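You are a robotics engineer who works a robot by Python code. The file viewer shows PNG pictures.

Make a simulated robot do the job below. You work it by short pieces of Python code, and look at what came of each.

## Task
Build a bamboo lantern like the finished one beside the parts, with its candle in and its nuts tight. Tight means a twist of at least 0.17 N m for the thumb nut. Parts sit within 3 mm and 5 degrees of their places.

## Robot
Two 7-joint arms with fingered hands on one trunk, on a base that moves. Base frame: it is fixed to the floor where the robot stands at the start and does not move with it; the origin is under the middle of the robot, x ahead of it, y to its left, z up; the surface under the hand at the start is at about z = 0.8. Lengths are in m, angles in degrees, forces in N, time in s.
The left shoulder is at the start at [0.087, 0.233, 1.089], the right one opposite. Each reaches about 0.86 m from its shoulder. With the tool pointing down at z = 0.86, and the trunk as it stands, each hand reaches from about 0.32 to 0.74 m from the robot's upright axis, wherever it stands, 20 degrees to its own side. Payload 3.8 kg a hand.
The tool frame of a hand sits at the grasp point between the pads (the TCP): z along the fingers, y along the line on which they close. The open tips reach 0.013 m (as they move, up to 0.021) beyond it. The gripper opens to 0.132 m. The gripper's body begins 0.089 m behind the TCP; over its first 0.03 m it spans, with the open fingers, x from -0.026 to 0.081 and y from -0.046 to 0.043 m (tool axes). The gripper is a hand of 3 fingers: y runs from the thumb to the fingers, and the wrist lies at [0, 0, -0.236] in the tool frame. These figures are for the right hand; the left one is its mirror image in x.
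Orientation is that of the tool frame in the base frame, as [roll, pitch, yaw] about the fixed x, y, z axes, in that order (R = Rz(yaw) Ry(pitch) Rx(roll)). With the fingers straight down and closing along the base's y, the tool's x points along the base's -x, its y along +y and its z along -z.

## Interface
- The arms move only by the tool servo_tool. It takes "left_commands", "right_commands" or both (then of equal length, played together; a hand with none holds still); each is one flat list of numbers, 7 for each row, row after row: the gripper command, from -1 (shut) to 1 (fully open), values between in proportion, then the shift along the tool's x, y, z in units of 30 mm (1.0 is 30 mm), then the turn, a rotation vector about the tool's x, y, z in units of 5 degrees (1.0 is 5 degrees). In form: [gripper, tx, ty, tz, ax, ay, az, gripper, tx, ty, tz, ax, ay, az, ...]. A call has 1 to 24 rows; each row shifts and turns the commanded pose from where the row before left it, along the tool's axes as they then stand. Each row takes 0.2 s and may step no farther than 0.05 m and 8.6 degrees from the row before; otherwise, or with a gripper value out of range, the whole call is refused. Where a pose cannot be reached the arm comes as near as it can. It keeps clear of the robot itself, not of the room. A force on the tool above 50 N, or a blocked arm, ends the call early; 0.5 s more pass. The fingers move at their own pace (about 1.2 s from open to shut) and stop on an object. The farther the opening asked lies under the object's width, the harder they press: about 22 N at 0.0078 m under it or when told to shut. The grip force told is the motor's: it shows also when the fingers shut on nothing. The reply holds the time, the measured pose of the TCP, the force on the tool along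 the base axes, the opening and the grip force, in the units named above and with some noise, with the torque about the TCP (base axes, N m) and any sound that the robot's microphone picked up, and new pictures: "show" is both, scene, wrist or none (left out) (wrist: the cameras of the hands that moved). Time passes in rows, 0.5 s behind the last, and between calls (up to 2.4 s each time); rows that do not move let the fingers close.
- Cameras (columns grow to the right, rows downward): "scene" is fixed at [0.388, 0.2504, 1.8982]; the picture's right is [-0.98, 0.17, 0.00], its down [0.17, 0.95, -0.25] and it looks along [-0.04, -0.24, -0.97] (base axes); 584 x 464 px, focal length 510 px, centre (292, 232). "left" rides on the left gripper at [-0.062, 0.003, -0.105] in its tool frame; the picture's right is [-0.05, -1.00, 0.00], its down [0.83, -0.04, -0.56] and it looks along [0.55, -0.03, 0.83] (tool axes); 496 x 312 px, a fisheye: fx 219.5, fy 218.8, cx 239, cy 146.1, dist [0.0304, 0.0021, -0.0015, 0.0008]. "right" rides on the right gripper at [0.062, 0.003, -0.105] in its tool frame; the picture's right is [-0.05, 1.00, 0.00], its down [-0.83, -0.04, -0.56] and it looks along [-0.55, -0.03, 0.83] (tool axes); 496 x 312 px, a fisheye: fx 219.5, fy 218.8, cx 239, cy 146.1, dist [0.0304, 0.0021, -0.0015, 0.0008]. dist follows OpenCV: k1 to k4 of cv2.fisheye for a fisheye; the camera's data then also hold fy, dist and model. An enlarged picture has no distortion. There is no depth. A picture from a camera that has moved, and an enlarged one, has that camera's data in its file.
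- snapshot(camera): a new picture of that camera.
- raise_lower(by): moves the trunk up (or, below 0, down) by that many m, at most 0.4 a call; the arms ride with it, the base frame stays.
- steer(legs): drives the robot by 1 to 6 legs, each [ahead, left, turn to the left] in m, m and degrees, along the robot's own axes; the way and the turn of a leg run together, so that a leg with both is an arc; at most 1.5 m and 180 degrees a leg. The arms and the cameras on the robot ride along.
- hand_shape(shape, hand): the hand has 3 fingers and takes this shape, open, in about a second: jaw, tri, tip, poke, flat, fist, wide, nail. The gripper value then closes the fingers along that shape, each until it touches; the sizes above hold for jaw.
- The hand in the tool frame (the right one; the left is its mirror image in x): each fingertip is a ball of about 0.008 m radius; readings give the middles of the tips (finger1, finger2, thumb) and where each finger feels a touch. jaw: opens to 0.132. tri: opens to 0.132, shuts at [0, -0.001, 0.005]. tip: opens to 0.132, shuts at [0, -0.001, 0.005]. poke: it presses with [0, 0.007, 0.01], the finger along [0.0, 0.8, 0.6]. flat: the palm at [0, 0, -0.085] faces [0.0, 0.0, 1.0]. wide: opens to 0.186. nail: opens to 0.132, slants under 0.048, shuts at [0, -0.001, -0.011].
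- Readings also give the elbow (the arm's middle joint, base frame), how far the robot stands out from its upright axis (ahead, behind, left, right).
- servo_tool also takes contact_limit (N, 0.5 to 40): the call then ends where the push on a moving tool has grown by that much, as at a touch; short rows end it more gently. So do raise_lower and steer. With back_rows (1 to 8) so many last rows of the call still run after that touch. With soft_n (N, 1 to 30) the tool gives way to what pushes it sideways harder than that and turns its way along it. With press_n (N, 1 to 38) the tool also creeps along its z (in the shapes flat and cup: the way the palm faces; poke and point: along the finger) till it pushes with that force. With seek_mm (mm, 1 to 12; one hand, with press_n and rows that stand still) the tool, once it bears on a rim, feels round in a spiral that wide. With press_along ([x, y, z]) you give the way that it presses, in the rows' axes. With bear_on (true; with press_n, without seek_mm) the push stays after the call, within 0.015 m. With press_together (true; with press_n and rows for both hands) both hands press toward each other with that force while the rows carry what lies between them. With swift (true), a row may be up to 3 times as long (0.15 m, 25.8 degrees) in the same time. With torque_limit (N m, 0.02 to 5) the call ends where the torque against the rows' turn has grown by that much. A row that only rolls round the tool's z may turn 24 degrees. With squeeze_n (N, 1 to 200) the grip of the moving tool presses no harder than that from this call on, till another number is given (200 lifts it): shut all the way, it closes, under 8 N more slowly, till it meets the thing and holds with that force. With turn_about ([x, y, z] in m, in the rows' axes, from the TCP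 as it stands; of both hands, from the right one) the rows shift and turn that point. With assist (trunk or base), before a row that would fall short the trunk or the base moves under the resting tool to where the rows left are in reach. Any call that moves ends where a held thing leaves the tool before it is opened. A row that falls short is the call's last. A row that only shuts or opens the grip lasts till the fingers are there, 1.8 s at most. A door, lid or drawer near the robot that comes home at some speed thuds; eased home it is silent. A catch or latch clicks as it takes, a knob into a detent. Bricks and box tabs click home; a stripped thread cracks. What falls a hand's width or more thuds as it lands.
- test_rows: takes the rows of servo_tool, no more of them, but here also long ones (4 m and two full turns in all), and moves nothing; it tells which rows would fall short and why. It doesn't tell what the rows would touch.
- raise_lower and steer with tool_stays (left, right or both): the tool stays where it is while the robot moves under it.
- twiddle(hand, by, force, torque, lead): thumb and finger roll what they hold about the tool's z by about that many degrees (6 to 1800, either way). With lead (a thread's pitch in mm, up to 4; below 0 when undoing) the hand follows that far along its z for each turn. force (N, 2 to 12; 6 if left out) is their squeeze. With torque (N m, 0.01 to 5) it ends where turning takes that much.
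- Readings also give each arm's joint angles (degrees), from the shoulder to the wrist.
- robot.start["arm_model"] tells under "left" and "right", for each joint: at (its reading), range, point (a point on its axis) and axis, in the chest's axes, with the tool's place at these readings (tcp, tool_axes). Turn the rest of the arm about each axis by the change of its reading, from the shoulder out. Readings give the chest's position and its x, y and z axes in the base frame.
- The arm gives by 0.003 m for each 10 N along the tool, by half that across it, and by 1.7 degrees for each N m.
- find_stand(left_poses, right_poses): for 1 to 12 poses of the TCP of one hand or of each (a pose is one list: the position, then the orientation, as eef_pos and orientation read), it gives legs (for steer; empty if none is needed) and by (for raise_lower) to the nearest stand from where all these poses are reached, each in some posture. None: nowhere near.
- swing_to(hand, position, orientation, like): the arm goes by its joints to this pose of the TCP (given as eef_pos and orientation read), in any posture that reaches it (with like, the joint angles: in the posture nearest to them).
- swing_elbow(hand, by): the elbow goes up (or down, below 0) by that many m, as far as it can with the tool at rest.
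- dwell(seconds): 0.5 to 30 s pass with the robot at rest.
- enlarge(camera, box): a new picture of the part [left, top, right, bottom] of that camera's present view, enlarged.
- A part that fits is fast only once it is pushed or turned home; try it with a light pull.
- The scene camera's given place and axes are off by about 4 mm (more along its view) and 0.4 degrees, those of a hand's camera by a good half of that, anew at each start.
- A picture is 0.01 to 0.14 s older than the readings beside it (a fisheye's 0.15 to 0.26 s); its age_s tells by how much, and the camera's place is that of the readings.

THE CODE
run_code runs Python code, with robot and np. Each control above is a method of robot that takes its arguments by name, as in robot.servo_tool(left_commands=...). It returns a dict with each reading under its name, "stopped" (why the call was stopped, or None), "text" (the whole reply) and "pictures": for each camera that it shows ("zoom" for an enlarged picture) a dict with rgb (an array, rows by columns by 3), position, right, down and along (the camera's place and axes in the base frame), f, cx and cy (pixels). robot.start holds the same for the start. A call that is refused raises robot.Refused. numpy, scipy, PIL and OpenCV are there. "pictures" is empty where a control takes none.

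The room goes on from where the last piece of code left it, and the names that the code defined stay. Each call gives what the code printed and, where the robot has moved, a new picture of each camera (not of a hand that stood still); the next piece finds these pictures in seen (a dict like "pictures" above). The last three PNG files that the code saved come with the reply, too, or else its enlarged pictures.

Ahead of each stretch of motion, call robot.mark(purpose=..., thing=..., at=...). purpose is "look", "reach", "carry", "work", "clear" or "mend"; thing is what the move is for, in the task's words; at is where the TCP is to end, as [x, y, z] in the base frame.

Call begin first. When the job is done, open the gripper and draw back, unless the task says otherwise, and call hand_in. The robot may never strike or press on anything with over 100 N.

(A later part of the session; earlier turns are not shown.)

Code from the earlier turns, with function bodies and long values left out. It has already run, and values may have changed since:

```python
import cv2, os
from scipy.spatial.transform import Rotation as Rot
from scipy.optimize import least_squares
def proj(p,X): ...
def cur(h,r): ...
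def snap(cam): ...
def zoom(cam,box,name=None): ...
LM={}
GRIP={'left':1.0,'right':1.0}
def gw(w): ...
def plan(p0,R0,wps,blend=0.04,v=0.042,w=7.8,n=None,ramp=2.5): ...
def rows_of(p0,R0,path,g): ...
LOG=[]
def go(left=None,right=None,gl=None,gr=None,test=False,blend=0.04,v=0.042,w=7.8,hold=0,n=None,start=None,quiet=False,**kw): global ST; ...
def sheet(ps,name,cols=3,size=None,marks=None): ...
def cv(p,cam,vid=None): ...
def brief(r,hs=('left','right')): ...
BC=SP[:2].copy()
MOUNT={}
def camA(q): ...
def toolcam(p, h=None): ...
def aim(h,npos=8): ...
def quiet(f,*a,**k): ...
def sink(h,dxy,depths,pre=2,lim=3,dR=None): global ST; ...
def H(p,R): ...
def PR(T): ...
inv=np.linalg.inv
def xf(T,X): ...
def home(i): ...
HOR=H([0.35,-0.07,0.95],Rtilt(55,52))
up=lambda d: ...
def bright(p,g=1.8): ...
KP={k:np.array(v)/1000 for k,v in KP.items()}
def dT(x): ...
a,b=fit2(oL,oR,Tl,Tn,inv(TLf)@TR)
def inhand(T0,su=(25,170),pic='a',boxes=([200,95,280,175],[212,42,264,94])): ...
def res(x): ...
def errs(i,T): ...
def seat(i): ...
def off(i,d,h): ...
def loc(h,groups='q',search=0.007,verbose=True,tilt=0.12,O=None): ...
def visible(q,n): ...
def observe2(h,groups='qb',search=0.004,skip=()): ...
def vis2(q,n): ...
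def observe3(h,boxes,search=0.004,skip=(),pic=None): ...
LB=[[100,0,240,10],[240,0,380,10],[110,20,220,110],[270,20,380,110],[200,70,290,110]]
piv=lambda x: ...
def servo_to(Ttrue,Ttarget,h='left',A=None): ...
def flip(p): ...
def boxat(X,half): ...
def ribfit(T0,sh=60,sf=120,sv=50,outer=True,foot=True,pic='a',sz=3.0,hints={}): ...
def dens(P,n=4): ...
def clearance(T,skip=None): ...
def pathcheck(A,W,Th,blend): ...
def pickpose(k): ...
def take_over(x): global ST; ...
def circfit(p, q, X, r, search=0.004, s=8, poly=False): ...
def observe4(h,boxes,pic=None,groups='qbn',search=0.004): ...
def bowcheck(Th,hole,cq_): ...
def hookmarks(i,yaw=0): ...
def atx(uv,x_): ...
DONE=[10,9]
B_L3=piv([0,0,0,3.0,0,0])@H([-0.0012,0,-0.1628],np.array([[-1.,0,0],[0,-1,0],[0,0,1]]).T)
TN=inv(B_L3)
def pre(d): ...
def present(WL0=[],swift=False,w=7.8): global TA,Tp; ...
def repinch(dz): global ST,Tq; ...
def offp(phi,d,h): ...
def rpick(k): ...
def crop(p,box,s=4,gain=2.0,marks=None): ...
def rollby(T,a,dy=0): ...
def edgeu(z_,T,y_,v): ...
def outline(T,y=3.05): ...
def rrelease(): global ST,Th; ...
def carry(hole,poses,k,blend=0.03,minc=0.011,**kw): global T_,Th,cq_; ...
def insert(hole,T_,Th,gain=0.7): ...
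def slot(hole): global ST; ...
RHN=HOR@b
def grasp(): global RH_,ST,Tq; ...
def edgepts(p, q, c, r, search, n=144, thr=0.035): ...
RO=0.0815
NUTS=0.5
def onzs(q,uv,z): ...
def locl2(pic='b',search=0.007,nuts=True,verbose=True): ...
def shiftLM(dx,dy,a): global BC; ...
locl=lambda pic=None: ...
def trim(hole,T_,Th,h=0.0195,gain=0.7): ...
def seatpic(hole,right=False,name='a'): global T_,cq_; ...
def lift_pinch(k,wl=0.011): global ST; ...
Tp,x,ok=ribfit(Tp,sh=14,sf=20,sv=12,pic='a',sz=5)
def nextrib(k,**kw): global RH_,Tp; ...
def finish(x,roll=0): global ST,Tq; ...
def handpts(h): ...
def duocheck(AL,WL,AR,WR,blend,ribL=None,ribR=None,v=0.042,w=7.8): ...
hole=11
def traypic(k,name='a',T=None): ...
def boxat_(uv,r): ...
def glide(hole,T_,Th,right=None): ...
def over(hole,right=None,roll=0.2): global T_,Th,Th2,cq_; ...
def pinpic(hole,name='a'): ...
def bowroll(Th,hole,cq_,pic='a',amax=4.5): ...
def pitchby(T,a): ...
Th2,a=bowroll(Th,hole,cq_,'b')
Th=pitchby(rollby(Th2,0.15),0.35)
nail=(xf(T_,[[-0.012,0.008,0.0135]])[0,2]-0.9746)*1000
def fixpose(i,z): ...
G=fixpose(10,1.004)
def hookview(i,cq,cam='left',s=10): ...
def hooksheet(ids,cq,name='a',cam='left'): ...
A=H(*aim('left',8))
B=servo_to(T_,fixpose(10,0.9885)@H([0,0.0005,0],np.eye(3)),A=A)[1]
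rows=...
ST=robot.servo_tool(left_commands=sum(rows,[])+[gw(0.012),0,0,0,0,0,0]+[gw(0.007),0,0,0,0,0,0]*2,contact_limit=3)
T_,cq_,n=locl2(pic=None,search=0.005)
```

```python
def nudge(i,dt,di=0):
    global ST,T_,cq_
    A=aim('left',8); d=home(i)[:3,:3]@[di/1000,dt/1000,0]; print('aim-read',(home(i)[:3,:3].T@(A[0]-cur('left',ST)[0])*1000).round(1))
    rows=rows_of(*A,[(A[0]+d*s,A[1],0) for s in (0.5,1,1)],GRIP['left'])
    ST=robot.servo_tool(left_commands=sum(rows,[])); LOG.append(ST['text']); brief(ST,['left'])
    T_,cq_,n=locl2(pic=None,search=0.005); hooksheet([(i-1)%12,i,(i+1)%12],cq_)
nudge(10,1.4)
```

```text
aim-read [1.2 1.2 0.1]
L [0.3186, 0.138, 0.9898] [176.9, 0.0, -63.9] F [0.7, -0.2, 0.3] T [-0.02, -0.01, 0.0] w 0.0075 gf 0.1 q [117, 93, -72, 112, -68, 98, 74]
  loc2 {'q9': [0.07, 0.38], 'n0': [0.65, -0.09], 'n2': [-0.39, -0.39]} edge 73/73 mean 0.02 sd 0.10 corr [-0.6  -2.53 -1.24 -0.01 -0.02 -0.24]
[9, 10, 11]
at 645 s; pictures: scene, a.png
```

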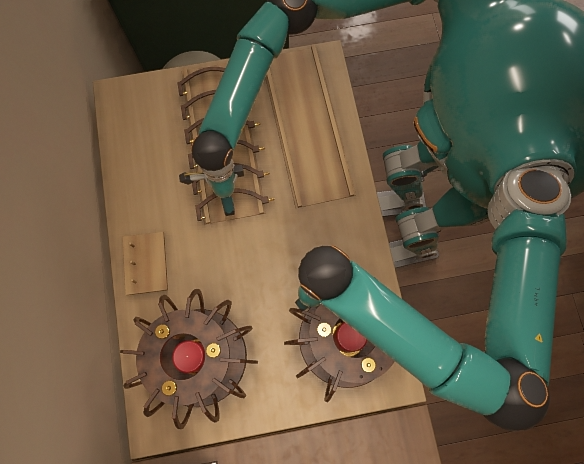

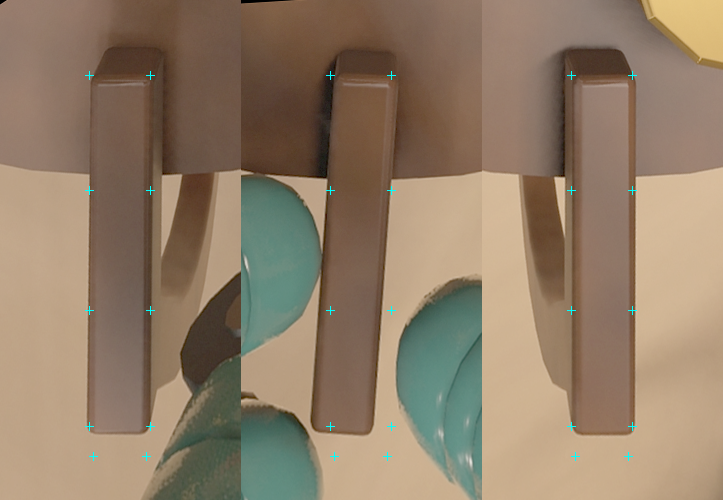

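```python
nudge(10,1.0)
```

```text
aim-read [-0.4 -0.4  1.5]
L [0.3186, 0.1381, 0.9898] [176.9, 0.0, -63.9] F [0.9, -0.6, 0.5] T [0.0, 0.01, 0.01] w 0.0075 gf 0.1 q [117, 93, -72, 112, -68, 98, 74]
  loc2 {'q9': [0.07, 0.4], 'n0': [0.7, -0.1], 'n2': [-0.48, -0.59]} edge 71/75 mean 0.01 sd 0.09 corr [-0.58 -1.72 -1.42 -0.01 -0.02 -0.34]
[9, 10, 11]
at 645 s; pictures: scene, a.png
```

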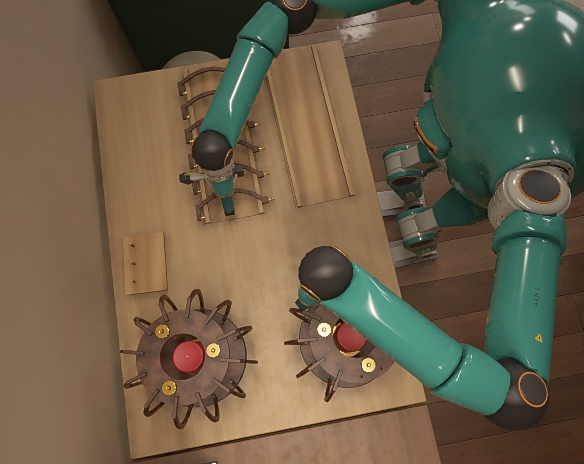

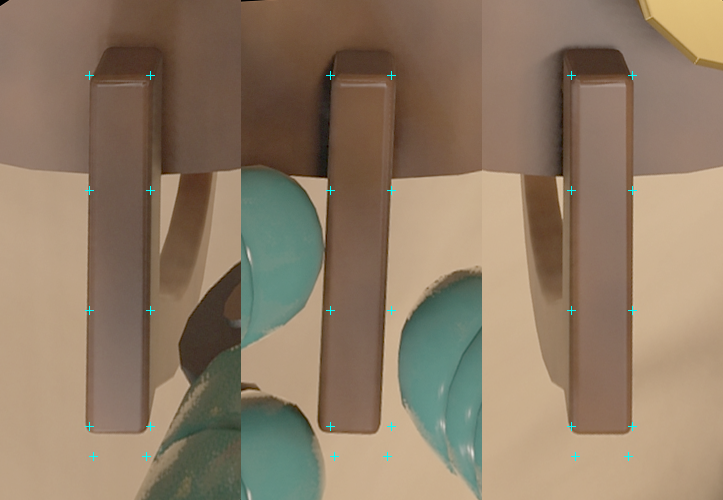

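```python
RH_=RHN
ok=lift_pinch(0); print(ok)
hooksheet([9,10,11],lift_pinch.cq,'b')
AL=aim('left',4); AR=aim('right',4); WR=[(AR[0]+[0,0,0.035],AR[1]),PR(HOR)]; WL=[PR(pre(0.02))]
c=duocheck(AL,WL,AR,WR,0.025,ribR=b)
t=go(left=WL,right=WR,start={'left':AL,'right':AR},blend=0.025,hold=2,test=True)
if ok and t and c>0.002:
    x,ok=present(); Tp,x,ok=ribfit(Tp,sh=14,sf=20,sv=12,pic='a',sz=5); print(ok)
```

```text
L [0.3187, 0.1379, 1.0363] [176.9, 0.0, -63.8] F [0.3, 0.3, 0.1] T [0.03, 0.02, -0.05] w 0.0242 gf 0.1 q [126, 92, -73, 107, -64, 104, 74]
R [0.4708, -0.1382, 0.8056] [-180.0, 0.0, -0.2] F [0.4, 0.4, -0.2] T [0.02, -0.01, 0.0] w 0.0044 gf 9.1 q [120, 24, -92, 57, -77, 78, -34]
   ! None ['right_touch: [[0.0106, 0.0031, -0.0111], [-0.0103, 0.0036, -0.011], [0.0009, -0.0048, -0.0115]]']
[[0.012, 0.0091, -0.011], [-0.0126, 0.0096, -0.011], [0.0002, -0.0123, -0.0124]]
True
[9, 10, 11]
  duo {'hands': [237, 225, 206, 188, 167, 151, 135, 114, 97, 77, 58, 47, 43], 'rib': [294, 276, 257, 241, 227, 199, 164, 128, 94, 62, 34, 19, 18]}
15 rows: ['every row is in reach']
L [0.3473, -0.0093, 1.038] [139.4, 1.5, -34.1] F [0.28, -0.18, 0.22] T [-0.01, 0.02, 0.02] w 0.0243 gf 0.1 q [118, 74, -74, 86, -37, 94, 101]
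R [0.349, -0.0687, 0.9498] [179.6, -52.0, 55.1] F [0.1, -0.3, 0.03] T [-0.02, -0.02, 0.05] w 0.0036 gf 9.5 q [123, 53, -88, 126, -132, 45, -21]
   ! None ['right_touch: [[0.0111, 0.0026, -0.0112], [-0.0107, 0.0037, -0.0108], [0.0012, -0.0049, -0.012]]']
   err left [-1.   0.7  0.7] [ 0.01 -0.22 -0.17] rows 15
   err right [-1.   1.3 -0.2] [-0.14 -0.2  -0.22] rows 15
   hibL [302.  78.] w 60/55 sc 38;   hoL [280. 394.] w 52/50 sc 41;   fibL [273. 252.] w 36/34 sc 44;
   -> d [ 2.29  4.69  0.53  0.11 -0.19 -0.21] foot tip [[-1.7 -4.4  0.3]]
   hibL [255.  98.] w 59/55 sc 37;   hoL [231. 412.] w 53/50 sc 41;   fibL [241. 268.] w 35/34 sc 44;
   -> d [ 0.06 -0.   -0.12  0.05  0.    0.3 ] foot tip [[-0.1  0.2 -0.1]]
True
at 651 s; pictures: scene, right, left, b.png, a.png
```

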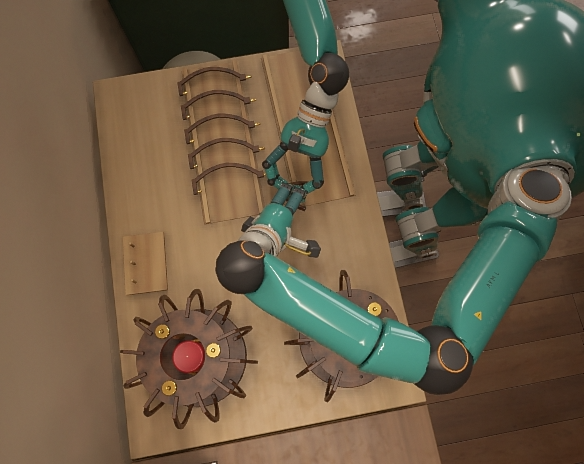

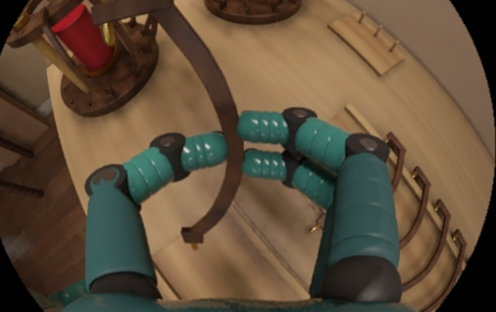

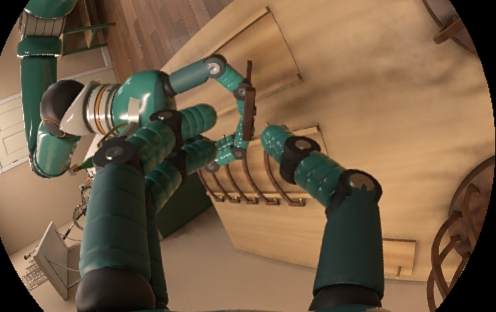

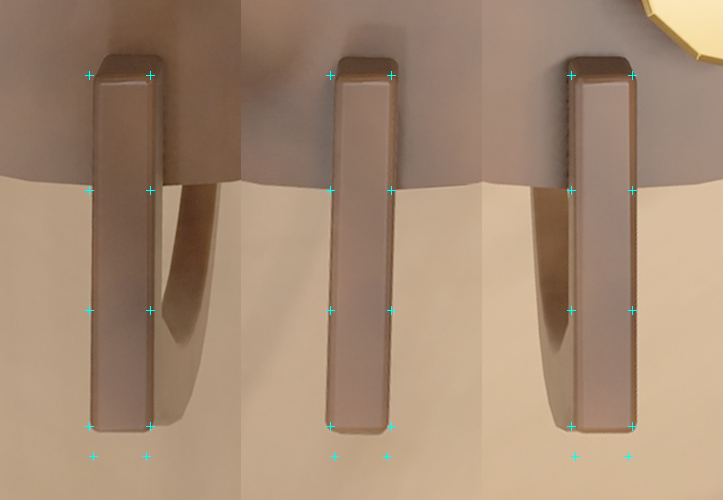

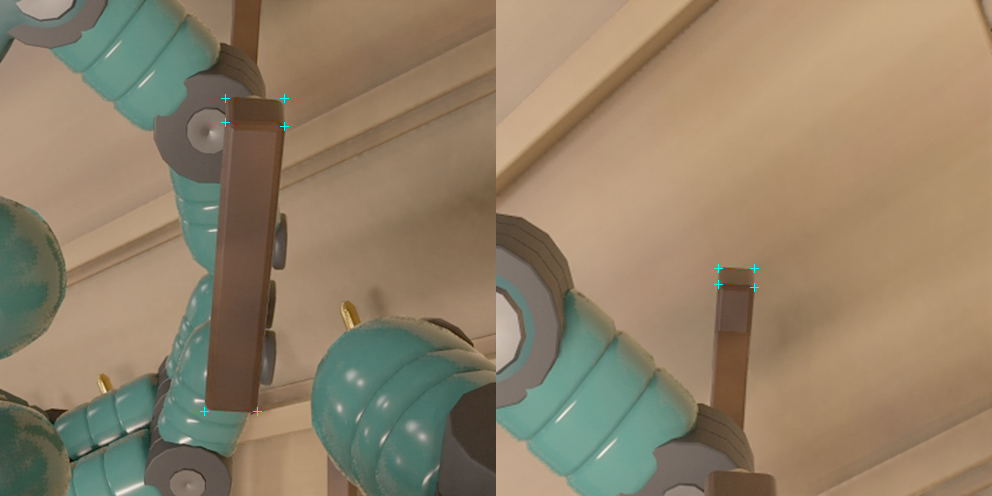

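```python
ok=grasp(); print(ok, ST['left_fingertips'])
```

```text
hibL [252.  76.] w 69/64 sc 32;   hoL [227. 430.] w 61/57 sc 38;   fibL [247. 268.] w 39/37 sc 43;
   -> d [ 0.54 -0.62 -1.9  -0.46 -0.41  0.29] foot tip [[ 0.7 -0.6 -1.9]]
L [0.3402, -0.0175, 1.0193] [139.4, 1.5, -34.2] F [0.09, 0.21, 0.12] T [0.0, -0.05, 0.01] w 0.0041 gf 9.6 q [116, 75, -74, 90, -37, 90, 102]
   ! None ['left_touch: [[-0.0104, 0.0035, 0.005], [0.0122, 0.0034, 0.005], [-0.0001, -0.0029, 0.0044]]', 'right_touch: [[0.0109, 0.0019, -0.0108], [-0.0104, 0.0041, -0.0108], [0.0011, -0.005, -0.012]]']
   hibL [258.  68.] w 65/64 sc 33;   hoL [234. 418.] w 60/57 sc 37;   fibL [250. 274.] w 39/37 sc 42;
   -> d [ 0.54 -0.03  0.13 -0.49 -0.91  0.14] foot tip [[ 2.2 -1.4  0. ]]
True [[-0.0119, 0.0106, 0.0048], [0.0115, 0.0097, 0.0047], [0.0, -0.0106, 0.0047]]
at 655 s; pictures: scene, left, a.png
```

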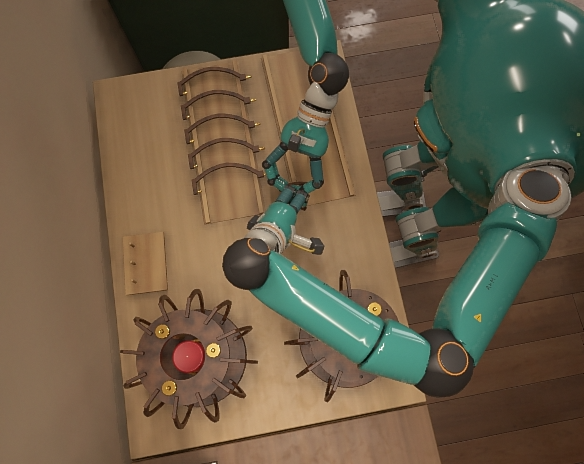

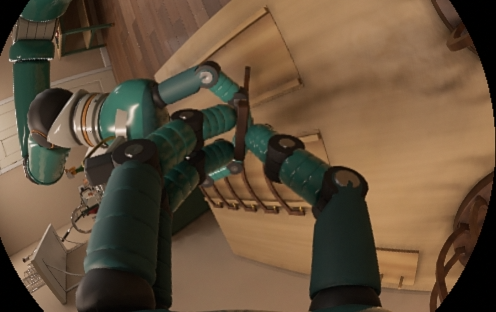

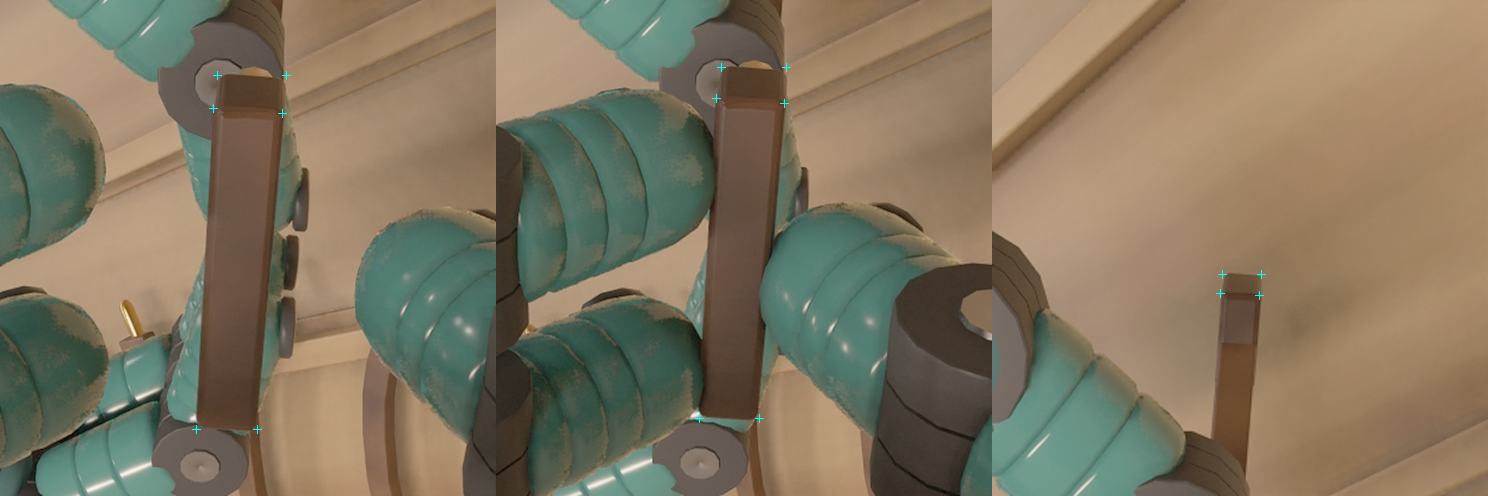

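```python
hole=3
print(rrelease())
def around(hole):
    ph=-3.1+30*hole-360; P=[offp(-62,0.095,0.032),offp(-98,0.066,0.029)]
    n=max(1,int(round((-98-ph)/38)))
    for j in range(1,n): a_=-98+(ph+98)*j/n; P.append(offp(a_,0.05 if j==1 else 0.04,0.027))
    return P+[off(hole,0.036,0.026)]
AL=aim('left',4); AR=aim('right',4); W=[PR(T@inv(Th)) for T in around(3)]
pathcheck(AL,W,Th,0.04)
pk=pickpose(1); WR=[PR(up(0.05)@pk),PR(up(0.018)@pk),PR(pk)]
duocheck(AL,W,AR,WR,0.04,ribL=Th,w=13)
go(left=W,right=WR,test=True,blend=0.04,start={'left':AL,'right':AR},w=13,hold=2)
print(np.array([w_[0] for w_ in W]))
pth=plan(*AL,W,0.04,0.042,13); print(robot.test_rows(left_commands=sum(rows_of(*AL,pth,-1.0),[]))['text'])
```

```text
L [0.3401, -0.0176, 1.0191] [139.4, 1.5, -34.2] F [-0.1, 0.0, 0.6] T [0.03, 0.04, -0.01] w 0.0032 gf 10.1 q [116, 75, -74, 90, -37, 90, 102]
   ! None ['left_touch: [[-0.0117, 0.0042, 0.0041], [0.0111, 0.0029, 0.0052], [0.0002, -0.0026, 0.0034]]']
   hibL [242.  70.] w 70/64 sc 37;   hoL [228. 420.] w 53/57 sc 40;   fibL [270. 258.] w 41/37 sc 42;
   -> d [ 0.35 -1.05 -0.25 -2.05  0.22 -1.82] foot tip [[-1.1 -5.  -0.6]]
True
  clear mm {'ring': 25, 'base': 23, 'core': 32, 'model': 147, 'table': 12, 'ribs': 27}
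  duo {'hands': [60, 67, 81, 98, 114, 132, 154, 161, 185, 216, 253, 293, 337, 375, 395, 417, 431, 444, 456, 456, 458, 460], 'rib': [34, 42, 65, 92, 116, 115, 131, 160, 206, 255, 305, 345, 381, 414, 445, 475, 493, 508, 519, 515, 509, 506]}
24 rows: ['every row is in reach']
[[0.3606 0.0622 1.017 ]
 [0.2538 0.0723 1.014 ]
 [0.1819 0.1243 1.012 ]
 [0.1515 0.1986 1.0119]
 [0.1594 0.2749 1.0119]
 [0.2097 0.3329 1.0119]
 [0.2837 0.3479 1.0108]]
every row is in reach
left fingertips at the last pose, as now bent (base frame): [[0.293, 0.335, 1.007], [0.294, 0.359, 1.007], [0.275, 0.349, 1.006]]
at 657 s; pictures: scene, right, a.png
```

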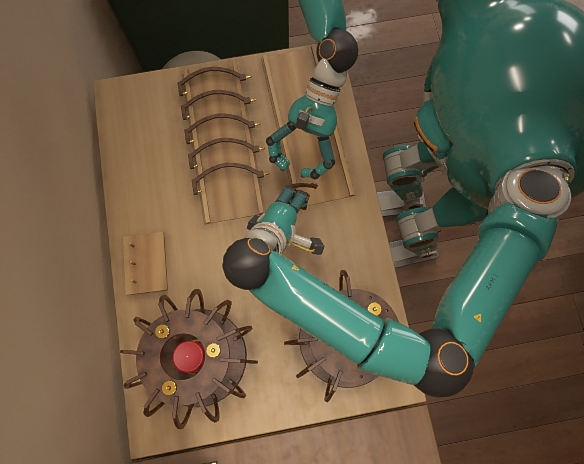

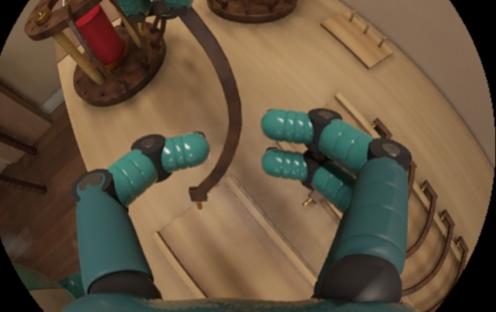

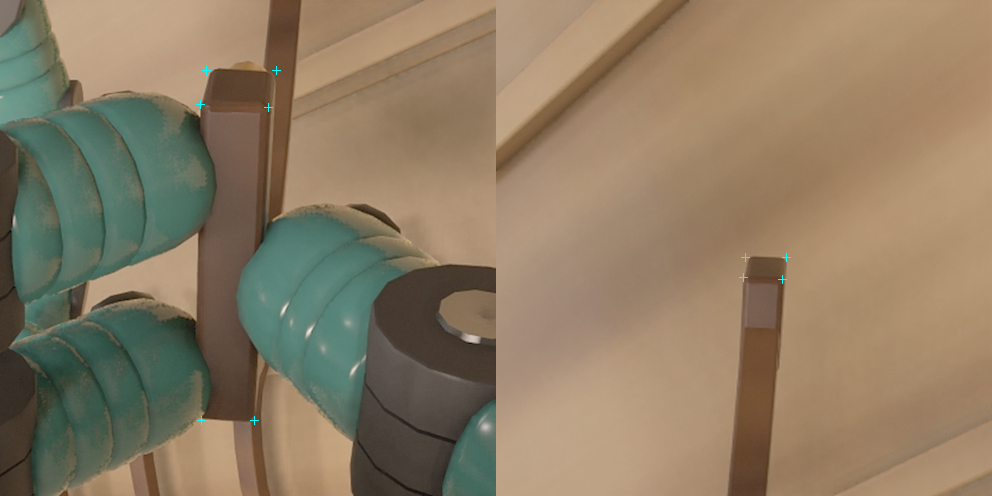

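```python
def carry(hole,poses,k,blend=0.04,minc=0.011,w=7.8,**kw):
    global Th,T_,cq_
    AL=aim('left',4); AR=aim('right',4); W=[PR(T@inv(Th)) for T in poses]
    if min(pathcheck(AL,W,Th,blend).values())<minc: print('TOO NEAR'); return False
    WR=None
    if k is not None:
        pk=pickpose(k); WR=[PR(up(0.05)@pk),PR(up(0.018)@pk),PR(pk)]
        if quiet(duocheck,AL,W,AR,WR,blend,ribL=Th,w=w)<0.02: print('HANDS NEAR'); return False
    a=dict(left=W,right=WR,gr=gw(0.024),blend=blend,start={'left':AL,'right':AR},hold=2,w=w)
    if not go(test=True,**a): return False
    robot.mark(purpose='carry',thing='rib',at=[float(c) for c in W[-1][0]])
    go(**a,**kw)
    Th,x,ok=ribfit(TN,sh=30,sz=2); print(ok)
    T_,cq_,n=locl2(pic=None,search=0.007); errs(hole,T_@Th); return ok
carry(3,around(3),1,w=13,swift=True)
```

```text
clear mm {'ring': 25, 'base': 23, 'core': 32, 'model': 147, 'table': 12, 'ribs': 27}
24 rows: ['every row is in reach']
L [0.2817, 0.3486, 1.01] [174.9, -0.1, 84.1] F [0.56, 0.31, -0.11] T [0.04, 0.0, -0.01] w 0.0039 gf 9.7 q [155, 120, -110, 101, -79, 103, -173]
R [0.4698, -0.2015, 0.8051] [-179.9, -0.1, -0.2] F [-0.13, 0.05, 0.05] T [0.01, -0.01, 0.01] w 0.0239 gf 0.2 q [120, 35, -96, 68, -75, 74, -35]
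   ! None ['left_touch: [[-0.0119, 0.0044, 0.0038], [0.0114, 0.0029, 0.0049], [0.0, -0.003, 0.004]]']
   err left [-2.   0.7 -0.8] [-0.12 -0.01 -0.02] rows 24
   err right [-0.6 -0.1 -0.1] [ 0.1  -0.1  -0.22] rows 24
   hibL [231.  68.] w 69/64 sc 37;   hoL [238. 422.] w 53/57 sc 34;   fibL [227. 268.] w 39/37 sc 44;
   -> d [ 0.61 -1.01 -0.55  0.42 -0.59 -4.58] foot tip [[ 1.2  2.2 -0.4]]
True
  loc2 {'q5': [0.11, -0.54], 'q6': [0.34, -0.5], 'n1': [0.13, -0.64], 'q4': [-0.05, -0.48]} edge 95/96 mean 0.04 sd 0.08 corr [ 1.8  -0.53 -1.8  -0.03 -0.03  0.13]
  foot tip - hole (inward,tang,down) [-38.43  -5.56  -9.94]  hook tip - hole [-36.86   0.4  -14.42]
at 662 s; pictures: scene, right, left, a.png
```

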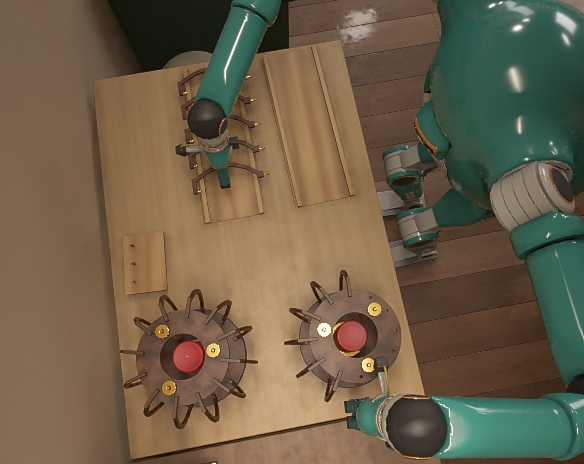

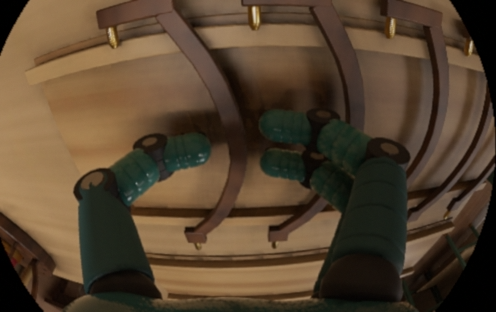

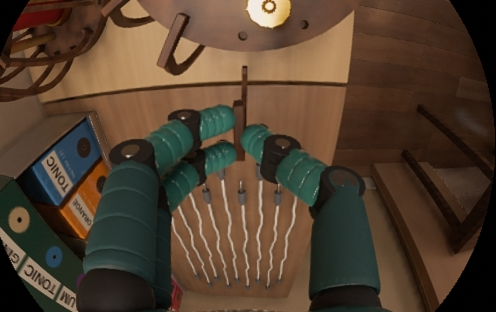

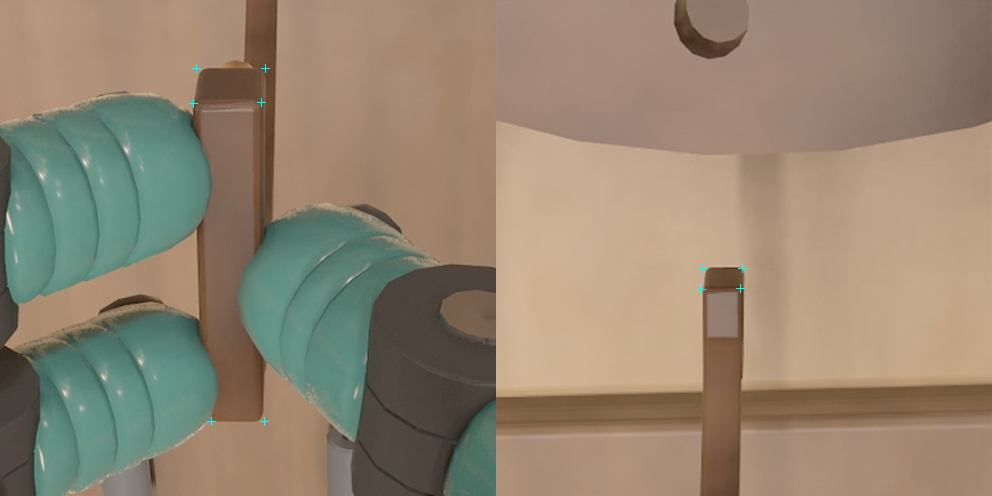

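```python
def locl2(pic='b',search=0.007,nuts=True,verbose=True,target=None):
    p0=snap('left'); skip={'q%d'%((i+1)%12) for i in DONE}
    ps=[zoom('left',bx) for bx in LB[:4]]+[zoom('left',[190,10,295,115])]
    def camq(p,e):
        q=cv(p,'left'); Q=Rot.from_rotvec(e[3:6]).as_matrix(); q['position']=q['position']+e[:3]
        for k in ('right','down','along'): q[k]=Q@q[k]
        return q
    e=np.zeros(9)
    for it,(sr,se) in enumerate(((search,search),(0.002,0.0015))):
        O={}; E=[]
        for j,p in enumerate(ps):
            q=camq(p,e)
            for n in LM:
                if n[0] not in ('qn' if nuts else 'q') or n in skip: continue
                f=circfit(p,q,LM[n],0.0117 if n[0]=='n' else 0.00295,sr,poly=n[0]=='n')
                if f is not None and f[2]>(0.8 if n==target else 0.6)-0.15 and f[2]>0.6 and f[1]>0.7 and (n not in O or ps[O[n][0]]['f']<p['f']): O[n]=(j,f[0],f[1],f[2])
            uv=edgepts(p,q,np.r_[BC,0.9746],RO,se)
            if len(uv): E.append((j,uv))
        def res(e,parts=False):
            qs=[camq(p,e) for p in ps]; r=[]; re=[]
            for n,(j,uv,_,_) in O.items(): r.append((onzs(qs[j],uv,LM[n][2])[0]-LM[n])[:2]*1000/(0.1 if n[0]=='q' else NUTS))
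            for j,uv in E:
                X=onzs(qs[j],uv,0.9746); re.append((np.hypot(*(X[:,:2]-BC-e[6:8]-ECEN).T)-RO-e[8])*1000/0.4)
            if parts: return r,np.concatenate(re)*0.4
            return np.concatenate(r+re+[e/np.r_[[0.005]*3,np.radians([0.12,0.12,1.5]),0.0003,0.0003,0.0002]])
        for ls,fs in ((('soft_l1',2),('cauchy',3)) if it==0 else (('cauchy',2),)):
            e=least_squares(res,e,loss=ls,f_scale=fs,x_scale=np.r_[[1e-3]*3,[3e-3]*3,[1e-3]*3]).x
    r,re=res(e,True); good=np.abs(re)<0.5
    if verbose: print('  loc2',{n:(x*(0.1 if n[0]=='q' else NUTS)).round(2).tolist() for n,x in zip(O,r)},'edge %d/%d sd %.2f'%(good.sum(),len(re),re[good].std()),'corr',(e*np.r_[[1000]*3,[57.3]*3,[1000]*3]).round(2))
    if pic: sheet([bright(p) for p in ps],pic,marks=[np.vstack([np.zeros((0,2))]+[o[1] for o in O.values() if o[0]==j]+[uv for jj,uv in E if jj==j]) for j in range(len(ps))])
    q=camq(p0,e); R=camA(q)@MOUNT['left'][1].T; P=q['position']-R@MOUNT['left'][0]; locl2.O=O
    return H(P,R),(lambda p:camq(p,e)),len(O)
ECEN=np.zeros(2)
T_,cq_,n=locl2(pic=None); errs(hole,T_@Th)
def yawof(Th):
    x=Th[:3,0]; return float(np.degrees(np.arctan2(-(-x[1]),-x[0])))
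def offy(hole,h,Th):
    # both pins over their holes, the hand itself radial
    a_=KP['fp']-KP['hp']; a_=a_/np.linalg.norm(a_)
    def T(psi): return off(hole,0,h)@H(KP['hp'],np.eye(3))@H([0,0,0],Rot.from_rotvec(a_*psi).as_matrix())@H(-KP['hp'],np.eye(3))
    psi=least_squares(lambda p:[(T(p[0])@inv(Th))[:3,0]@home(hole)[:3,1]],[0.0]).x[0]
    return T(psi)
Tt=offy(hole,0.0205,Th); errs(hole,Tt); print(Rot.from_matrix((Tt@inv(Th))[:3,:3]).as_euler('xyz',degrees=True),Rot.from_matrix((off(hole,0,0.0205)@inv(Th))[:3,:3]).as_euler('xyz',degrees=True))
A=H(*aim('left',8)); W=[PR(servo_to(T_,offy(hole,h_,Th)@inv(Th),A=A)[1]) for h_ in (0.026,0.0205,0.002)]
go(left=W,start={'left':PR(A)},v=0.011,blend=0.005,test=True); print([l for l in ST['text'].split('\n') if 'allow' in l]); print([j['range'] for j in robot.start['arm_model']['left']['joints']] if 'joints' in robot.start['arm_model']['left'] else robot.start['arm_model']['left'].keys())
```

```text
loc2 {'q5': [-0.02, -0.01], 'q6': [0.05, 0.0], 'n1': [0.11, -0.19], 'q4': [-0.01, -0.01]} edge 97/98 sd 0.09 corr [ 1.87 -0.12 -1.26 -0.01  0.01 -0.01 -0.22  0.29  0.29]
  foot tip - hole (inward,tang,down) [-38.88  -5.59 -10.5 ]  hook tip - hole [-37.28   0.32 -14.97]
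  foot tip - hole (inward,tang,down) [ 0.01 -0.01 -5.4 ]  hook tip - hole [  0.01  -0.   -10.14]
[176.9643   0.6269  85.936 ] [177.375    0.6415  81.353 ]
8 rows: ['every row is in reach']
["left joints allow a turn about the tool's z of: [0.0, -340.0]", "right joints allow a turn about the tool's z of: [230.0, -130.0]"]
dict_keys(['at', 'range', 'point', 'axis', 'slides', 'tcp', 'tool_axes'])
at 662 s; pictures: scene, 4962_zoom.png, 4963_zoom.png, 4964_zoom.png
```

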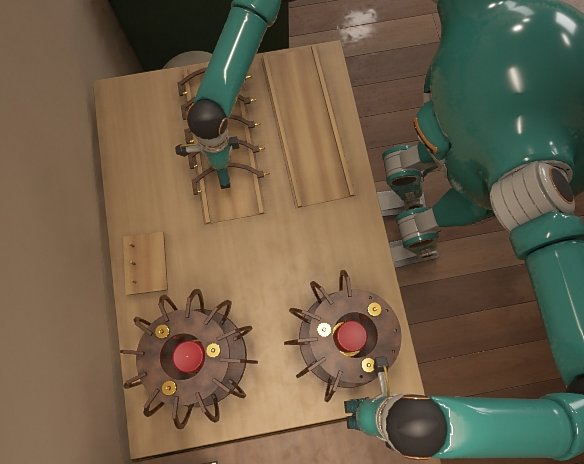

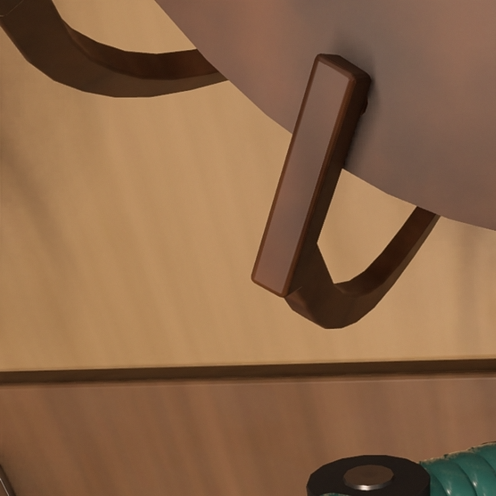

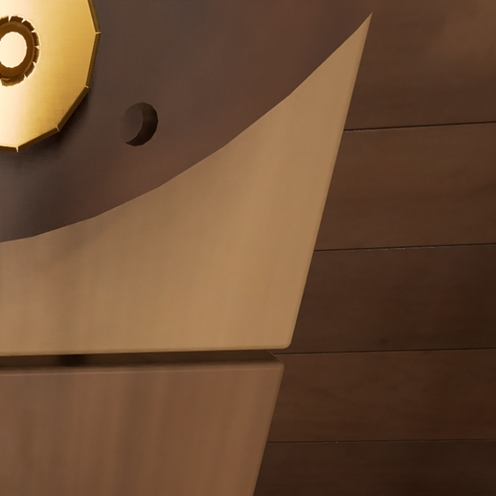

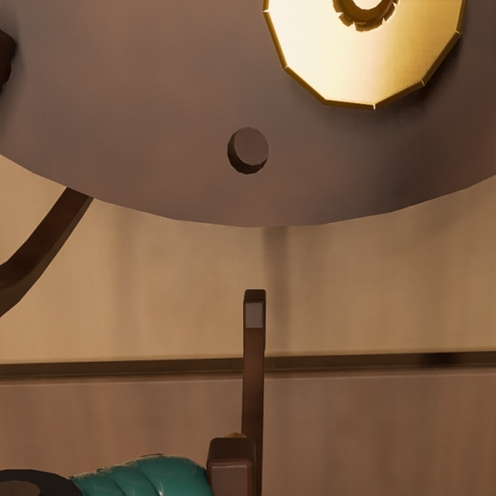

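```python
ECEN=np.array([-0.0002,0.0002]); RO=0.0817
def glide(hole,T_,Th,right=None):
    A=H(*aim('left',8)); W=[PR(servo_to(T_,offy(hole,h_,Th)@inv(Th),A=A)[1]) for h_ in (0.026,0.0195)]
    robot.mark(purpose='carry',thing='rib',at=[float(c) for c in (seat(hole)@inv(Th))[:3,3]])
    go(left=W,start={'left':PR(A)},v=0.011,blend=0.005,hold=2)
def lag(hole):
    A=H(*aim('left',8)); a=np.degrees(home(hole)[:3,:3].T@Rot.from_matrix(A[:3,:3]@cur('left',ST)[1].T).as_rotvec())
    print('  lag deg',a.round(2),'-> foot (inward,tang)',(np.array([a[1],-a[0]])*3.1).round(1)); return a
def check(hole):
    global Th2,T_,cq_
    T_,cq_,n=locl(); errs(hole,T_@Th); Th2,a=bowroll(Th,hole,cq_,'a'); f,hh=errs(hole,T_@Th2); lag(hole)
    Mh=xf(Th2,[KP[n] for n in ('hibL','hibR','hitL','hitR','hoL','hoR')]); zh=zoom('left',boxat(Mh,42)); sheet([bright(zh)],'b',marks=[proj(toolcam(zh),Mh)])
glide(hole,T_,Th); check(hole)
```

```text
L [0.2819, 0.3104, 1.0042] [176.8, 0.6, 85.7] F [-0.11, -0.12, -0.05] T [0.01, -0.01, -0.01] w 0.0042 gf 10.4 q [155, 118, -111, 106, -76, 102, -164]
   ! None ['left_touch: [[-0.0118, 0.0039, 0.0043], [0.0108, 0.0037, 0.0036], [0.0006, -0.0028, 0.004]]']
   err left [ 0.3 -0.4 -0.8] [-0.19 -0.1  -0.11] rows 8
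  loc2 {'q6': [-0.01, 0.02], 'q7': [0.05, -0.0], 'q5': [-0.02, 0.03], 'q4': [-0.01, -0.03], 'n1': [0.02, -0.61]} edge 90/92 sd 0.06 corr [-0.83 -1.55 -1.07 -0.02  0.01  0.1  -0.1   0.03  0.17]
  foot tip - hole (inward,tang,down) [ 0.9  -0.68 -3.93]  hook tip - hole [ 0.96 -0.   -8.67]
  bow edge 246 244 side -3.05 grad -6.951 lens 211 270 pred 246 roll -0.03 True
  foot tip - hole (inward,tang,down) [ 0.91 -0.59 -3.93]  hook tip - hole [ 0.97  0.   -8.67]
  lag deg [-0.09 -0.19 -0.12] -> foot (inward,tang) [-0.6  0.3]
at 664 s; pictures: scene, left, a.png, b.png
```

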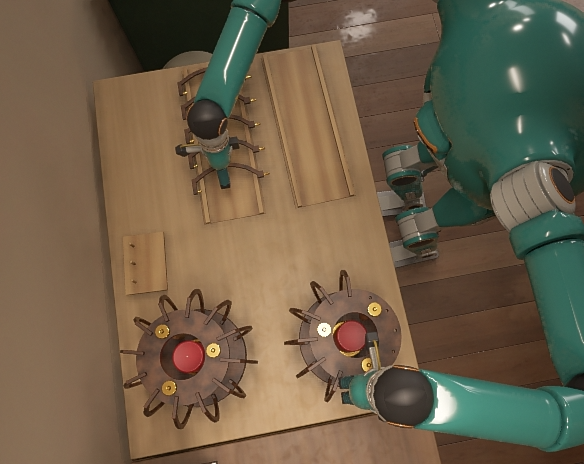

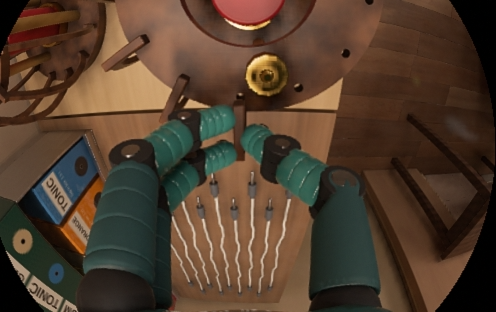

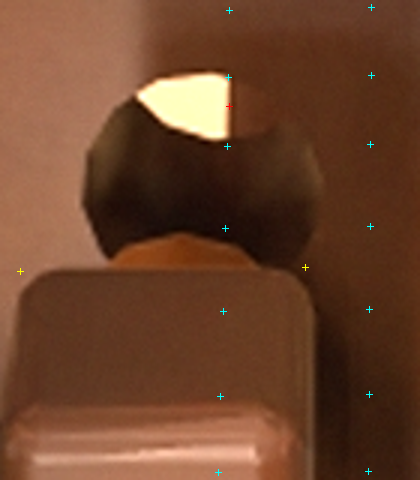

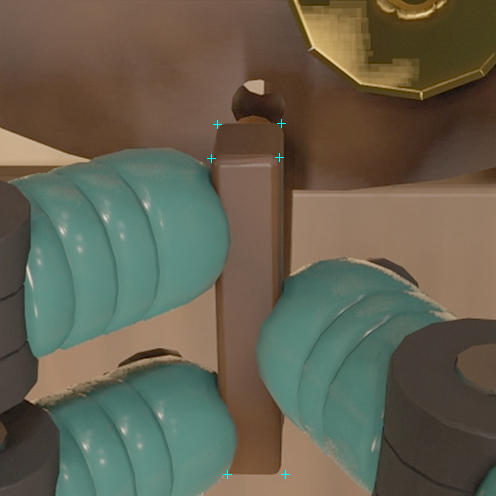

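```python
Th=Th2
def put(hole,gain=0.7):
    global T_,cq_
    T_,cq_,f=insert(hole,T_,Th,gain)
    if f[2]>0.007 and not ST['stopped']:
        nail=(xf(T_,[[-0.012,0.008,0.0135]])[0,2]-0.9746)*1000
        if nail>1.8: sink('left',[0,0],[nail*0.5,nail-0.5],pre=0,lim=2.5)
        slot(hole); return True
    seatpic(hole); return False
put(hole)
```

```text
nail gap 16.1 to seat 19.0
  aim [0.2816 0.311  1.0049]
L [0.2808, 0.3114, 0.9883] [176.6, 0.6, 85.7] F [-0.7, -0.1, -1.1] T [-0.01, 0.01, 0.02] w 0.0032 gf 9.9 q [153, 118, -112, 108, -77, 99, -165]
   ! None ['left_touch: [[-0.0117, 0.0041, 0.0043], [0.0118, 0.0034, 0.0045], [0.0005, -0.0038, 0.003]]']
   [[-0.0117, 0.0097, 0.0051], [0.012, 0.0068, 0.0035], [-0.0002, -0.0074, 0.0032]]
  loc2 {'q6': [0.07, 0.01], 'q5': [-0.04, 0.01], 'n1': [-0.41, -0.69]} edge 54/56 sd 0.07 corr [-0.35 -0.69 -0.9   0.01  0.03  0.2  -0.08 -0.01  0.12]
  foot tip - hole (inward,tang,down) [ 0.38 -0.31 11.88]  hook tip - hole [-0.07  0.44  7.1 ]
L [0.2807, 0.3114, 0.9883] [176.7, 0.6, 85.7] F [0.14, -0.13, 0.0] T [0.0, 0.01, 0.04] w 0.0064 gf 0.0 q [153, 118, -112, 108, -77, 99, -165]
[[-0.0121, 0.0116, 0.0051], [0.0123, 0.0091, 0.0038], [0.0002, -0.0097, 0.0034]]
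at 667 s; pictures: scene, left, a.png
```

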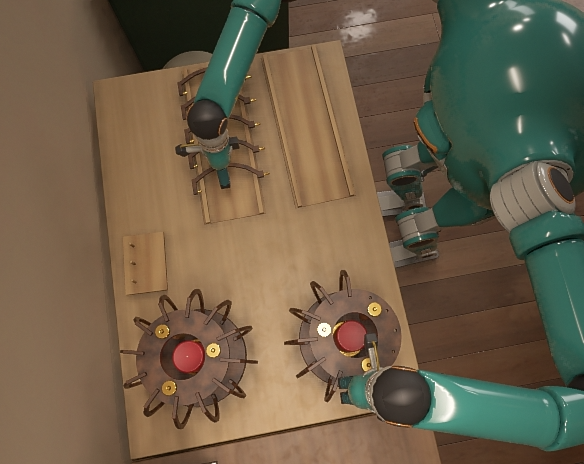

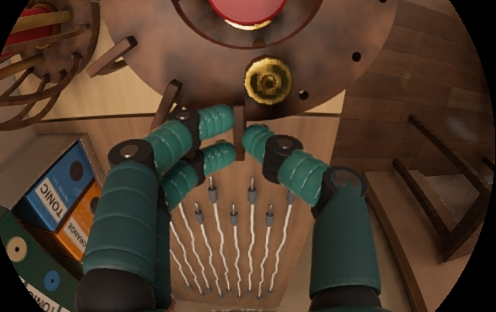

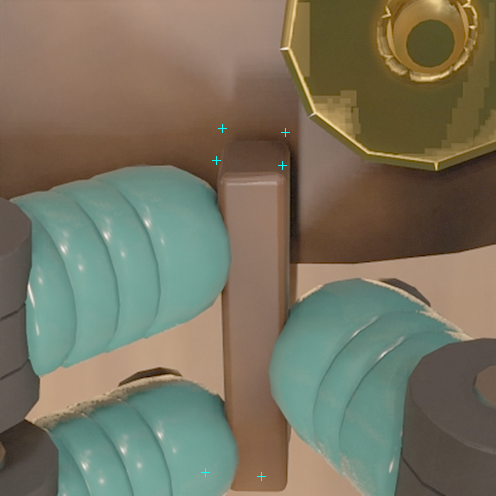

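```python
seatpic(hole); hooksheet([2,3],cq_,'b'); print((xf(T_,[[-0.012,0.008,0.0135]])[0,2]-0.9746)*1000)
```

```text
[2, 3]
-0.15370466934727656
at 667 s; pictures: a.png, b.png
```

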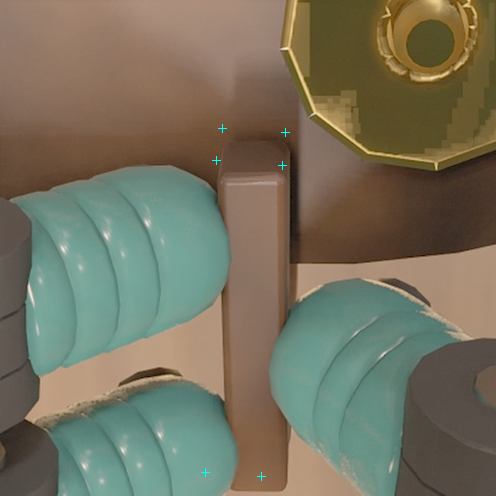

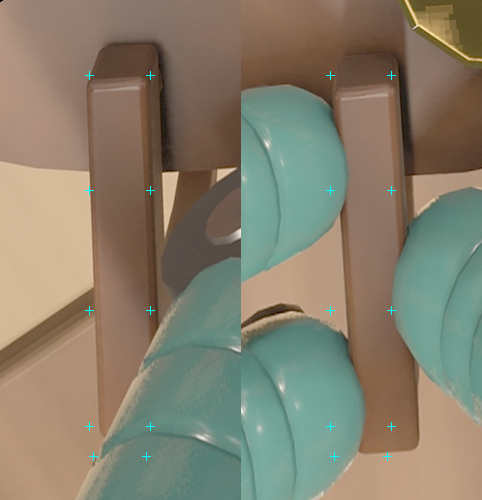

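```python
ST=robot.dwell(seconds=0.5); brief(ST,['left']); print(ST['left_fingertips']); seatpic(hole)
```

```text
L [0.2807, 0.3114, 0.9883] [176.7, 0.6, 85.7] F [-0.14, 0.32, -0.32] T [0.0, 0.01, -0.03] w 0.0064 gf 0.0 q [153, 118, -112, 108, -77, 99, -165]
[[-0.0121, 0.0116, 0.0051], [0.0123, 0.0091, 0.0038], [0.0002, -0.0097, 0.0034]]
at 667 s; pictures: scene, a.png
```

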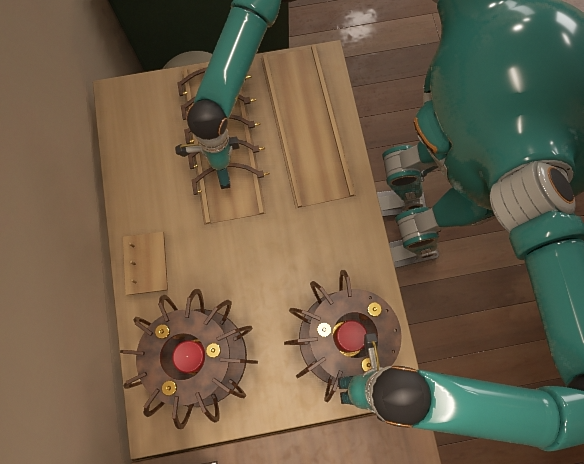

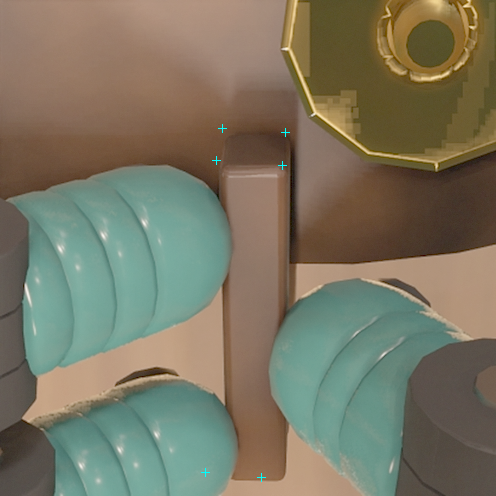

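```python
robot.mark(purpose='work',thing='rib',at=[float(c) for c in ST['left_eef_pos']])
nudge(3,-0.8); print(ST['left_fingertips'])
```

```text
aim-read [-0.1 -0.6 -0.3]
L [0.2831, 0.3117, 0.9884] [176.7, 0.6, 85.7] F [0.1, 0.4, 0.5] T [-0.02, 0.01, -0.02] w 0.0065 gf 0.1 q [153, 118, -112, 108, -77, 99, -165]
   ! None ['left_touch: [-, -, [-0.0004, -0.0028, 0.0044]]']
  loc2 {'q6': [0.06, 0.0], 'q5': [-0.04, 0.01], 'n1': [-0.11, -0.55]} edge 51/55 sd 0.09 corr [-0.21 -0.68 -2.25  0.    0.02  0.11 -0.13 -0.    0.1 ]
[2, 3, 4]
[[-0.0121, 0.0116, 0.0051], [0.0123, 0.0091, 0.0038], [0.0002, -0.0097, 0.0034]]
at 668 s; pictures: scene, a.png
```

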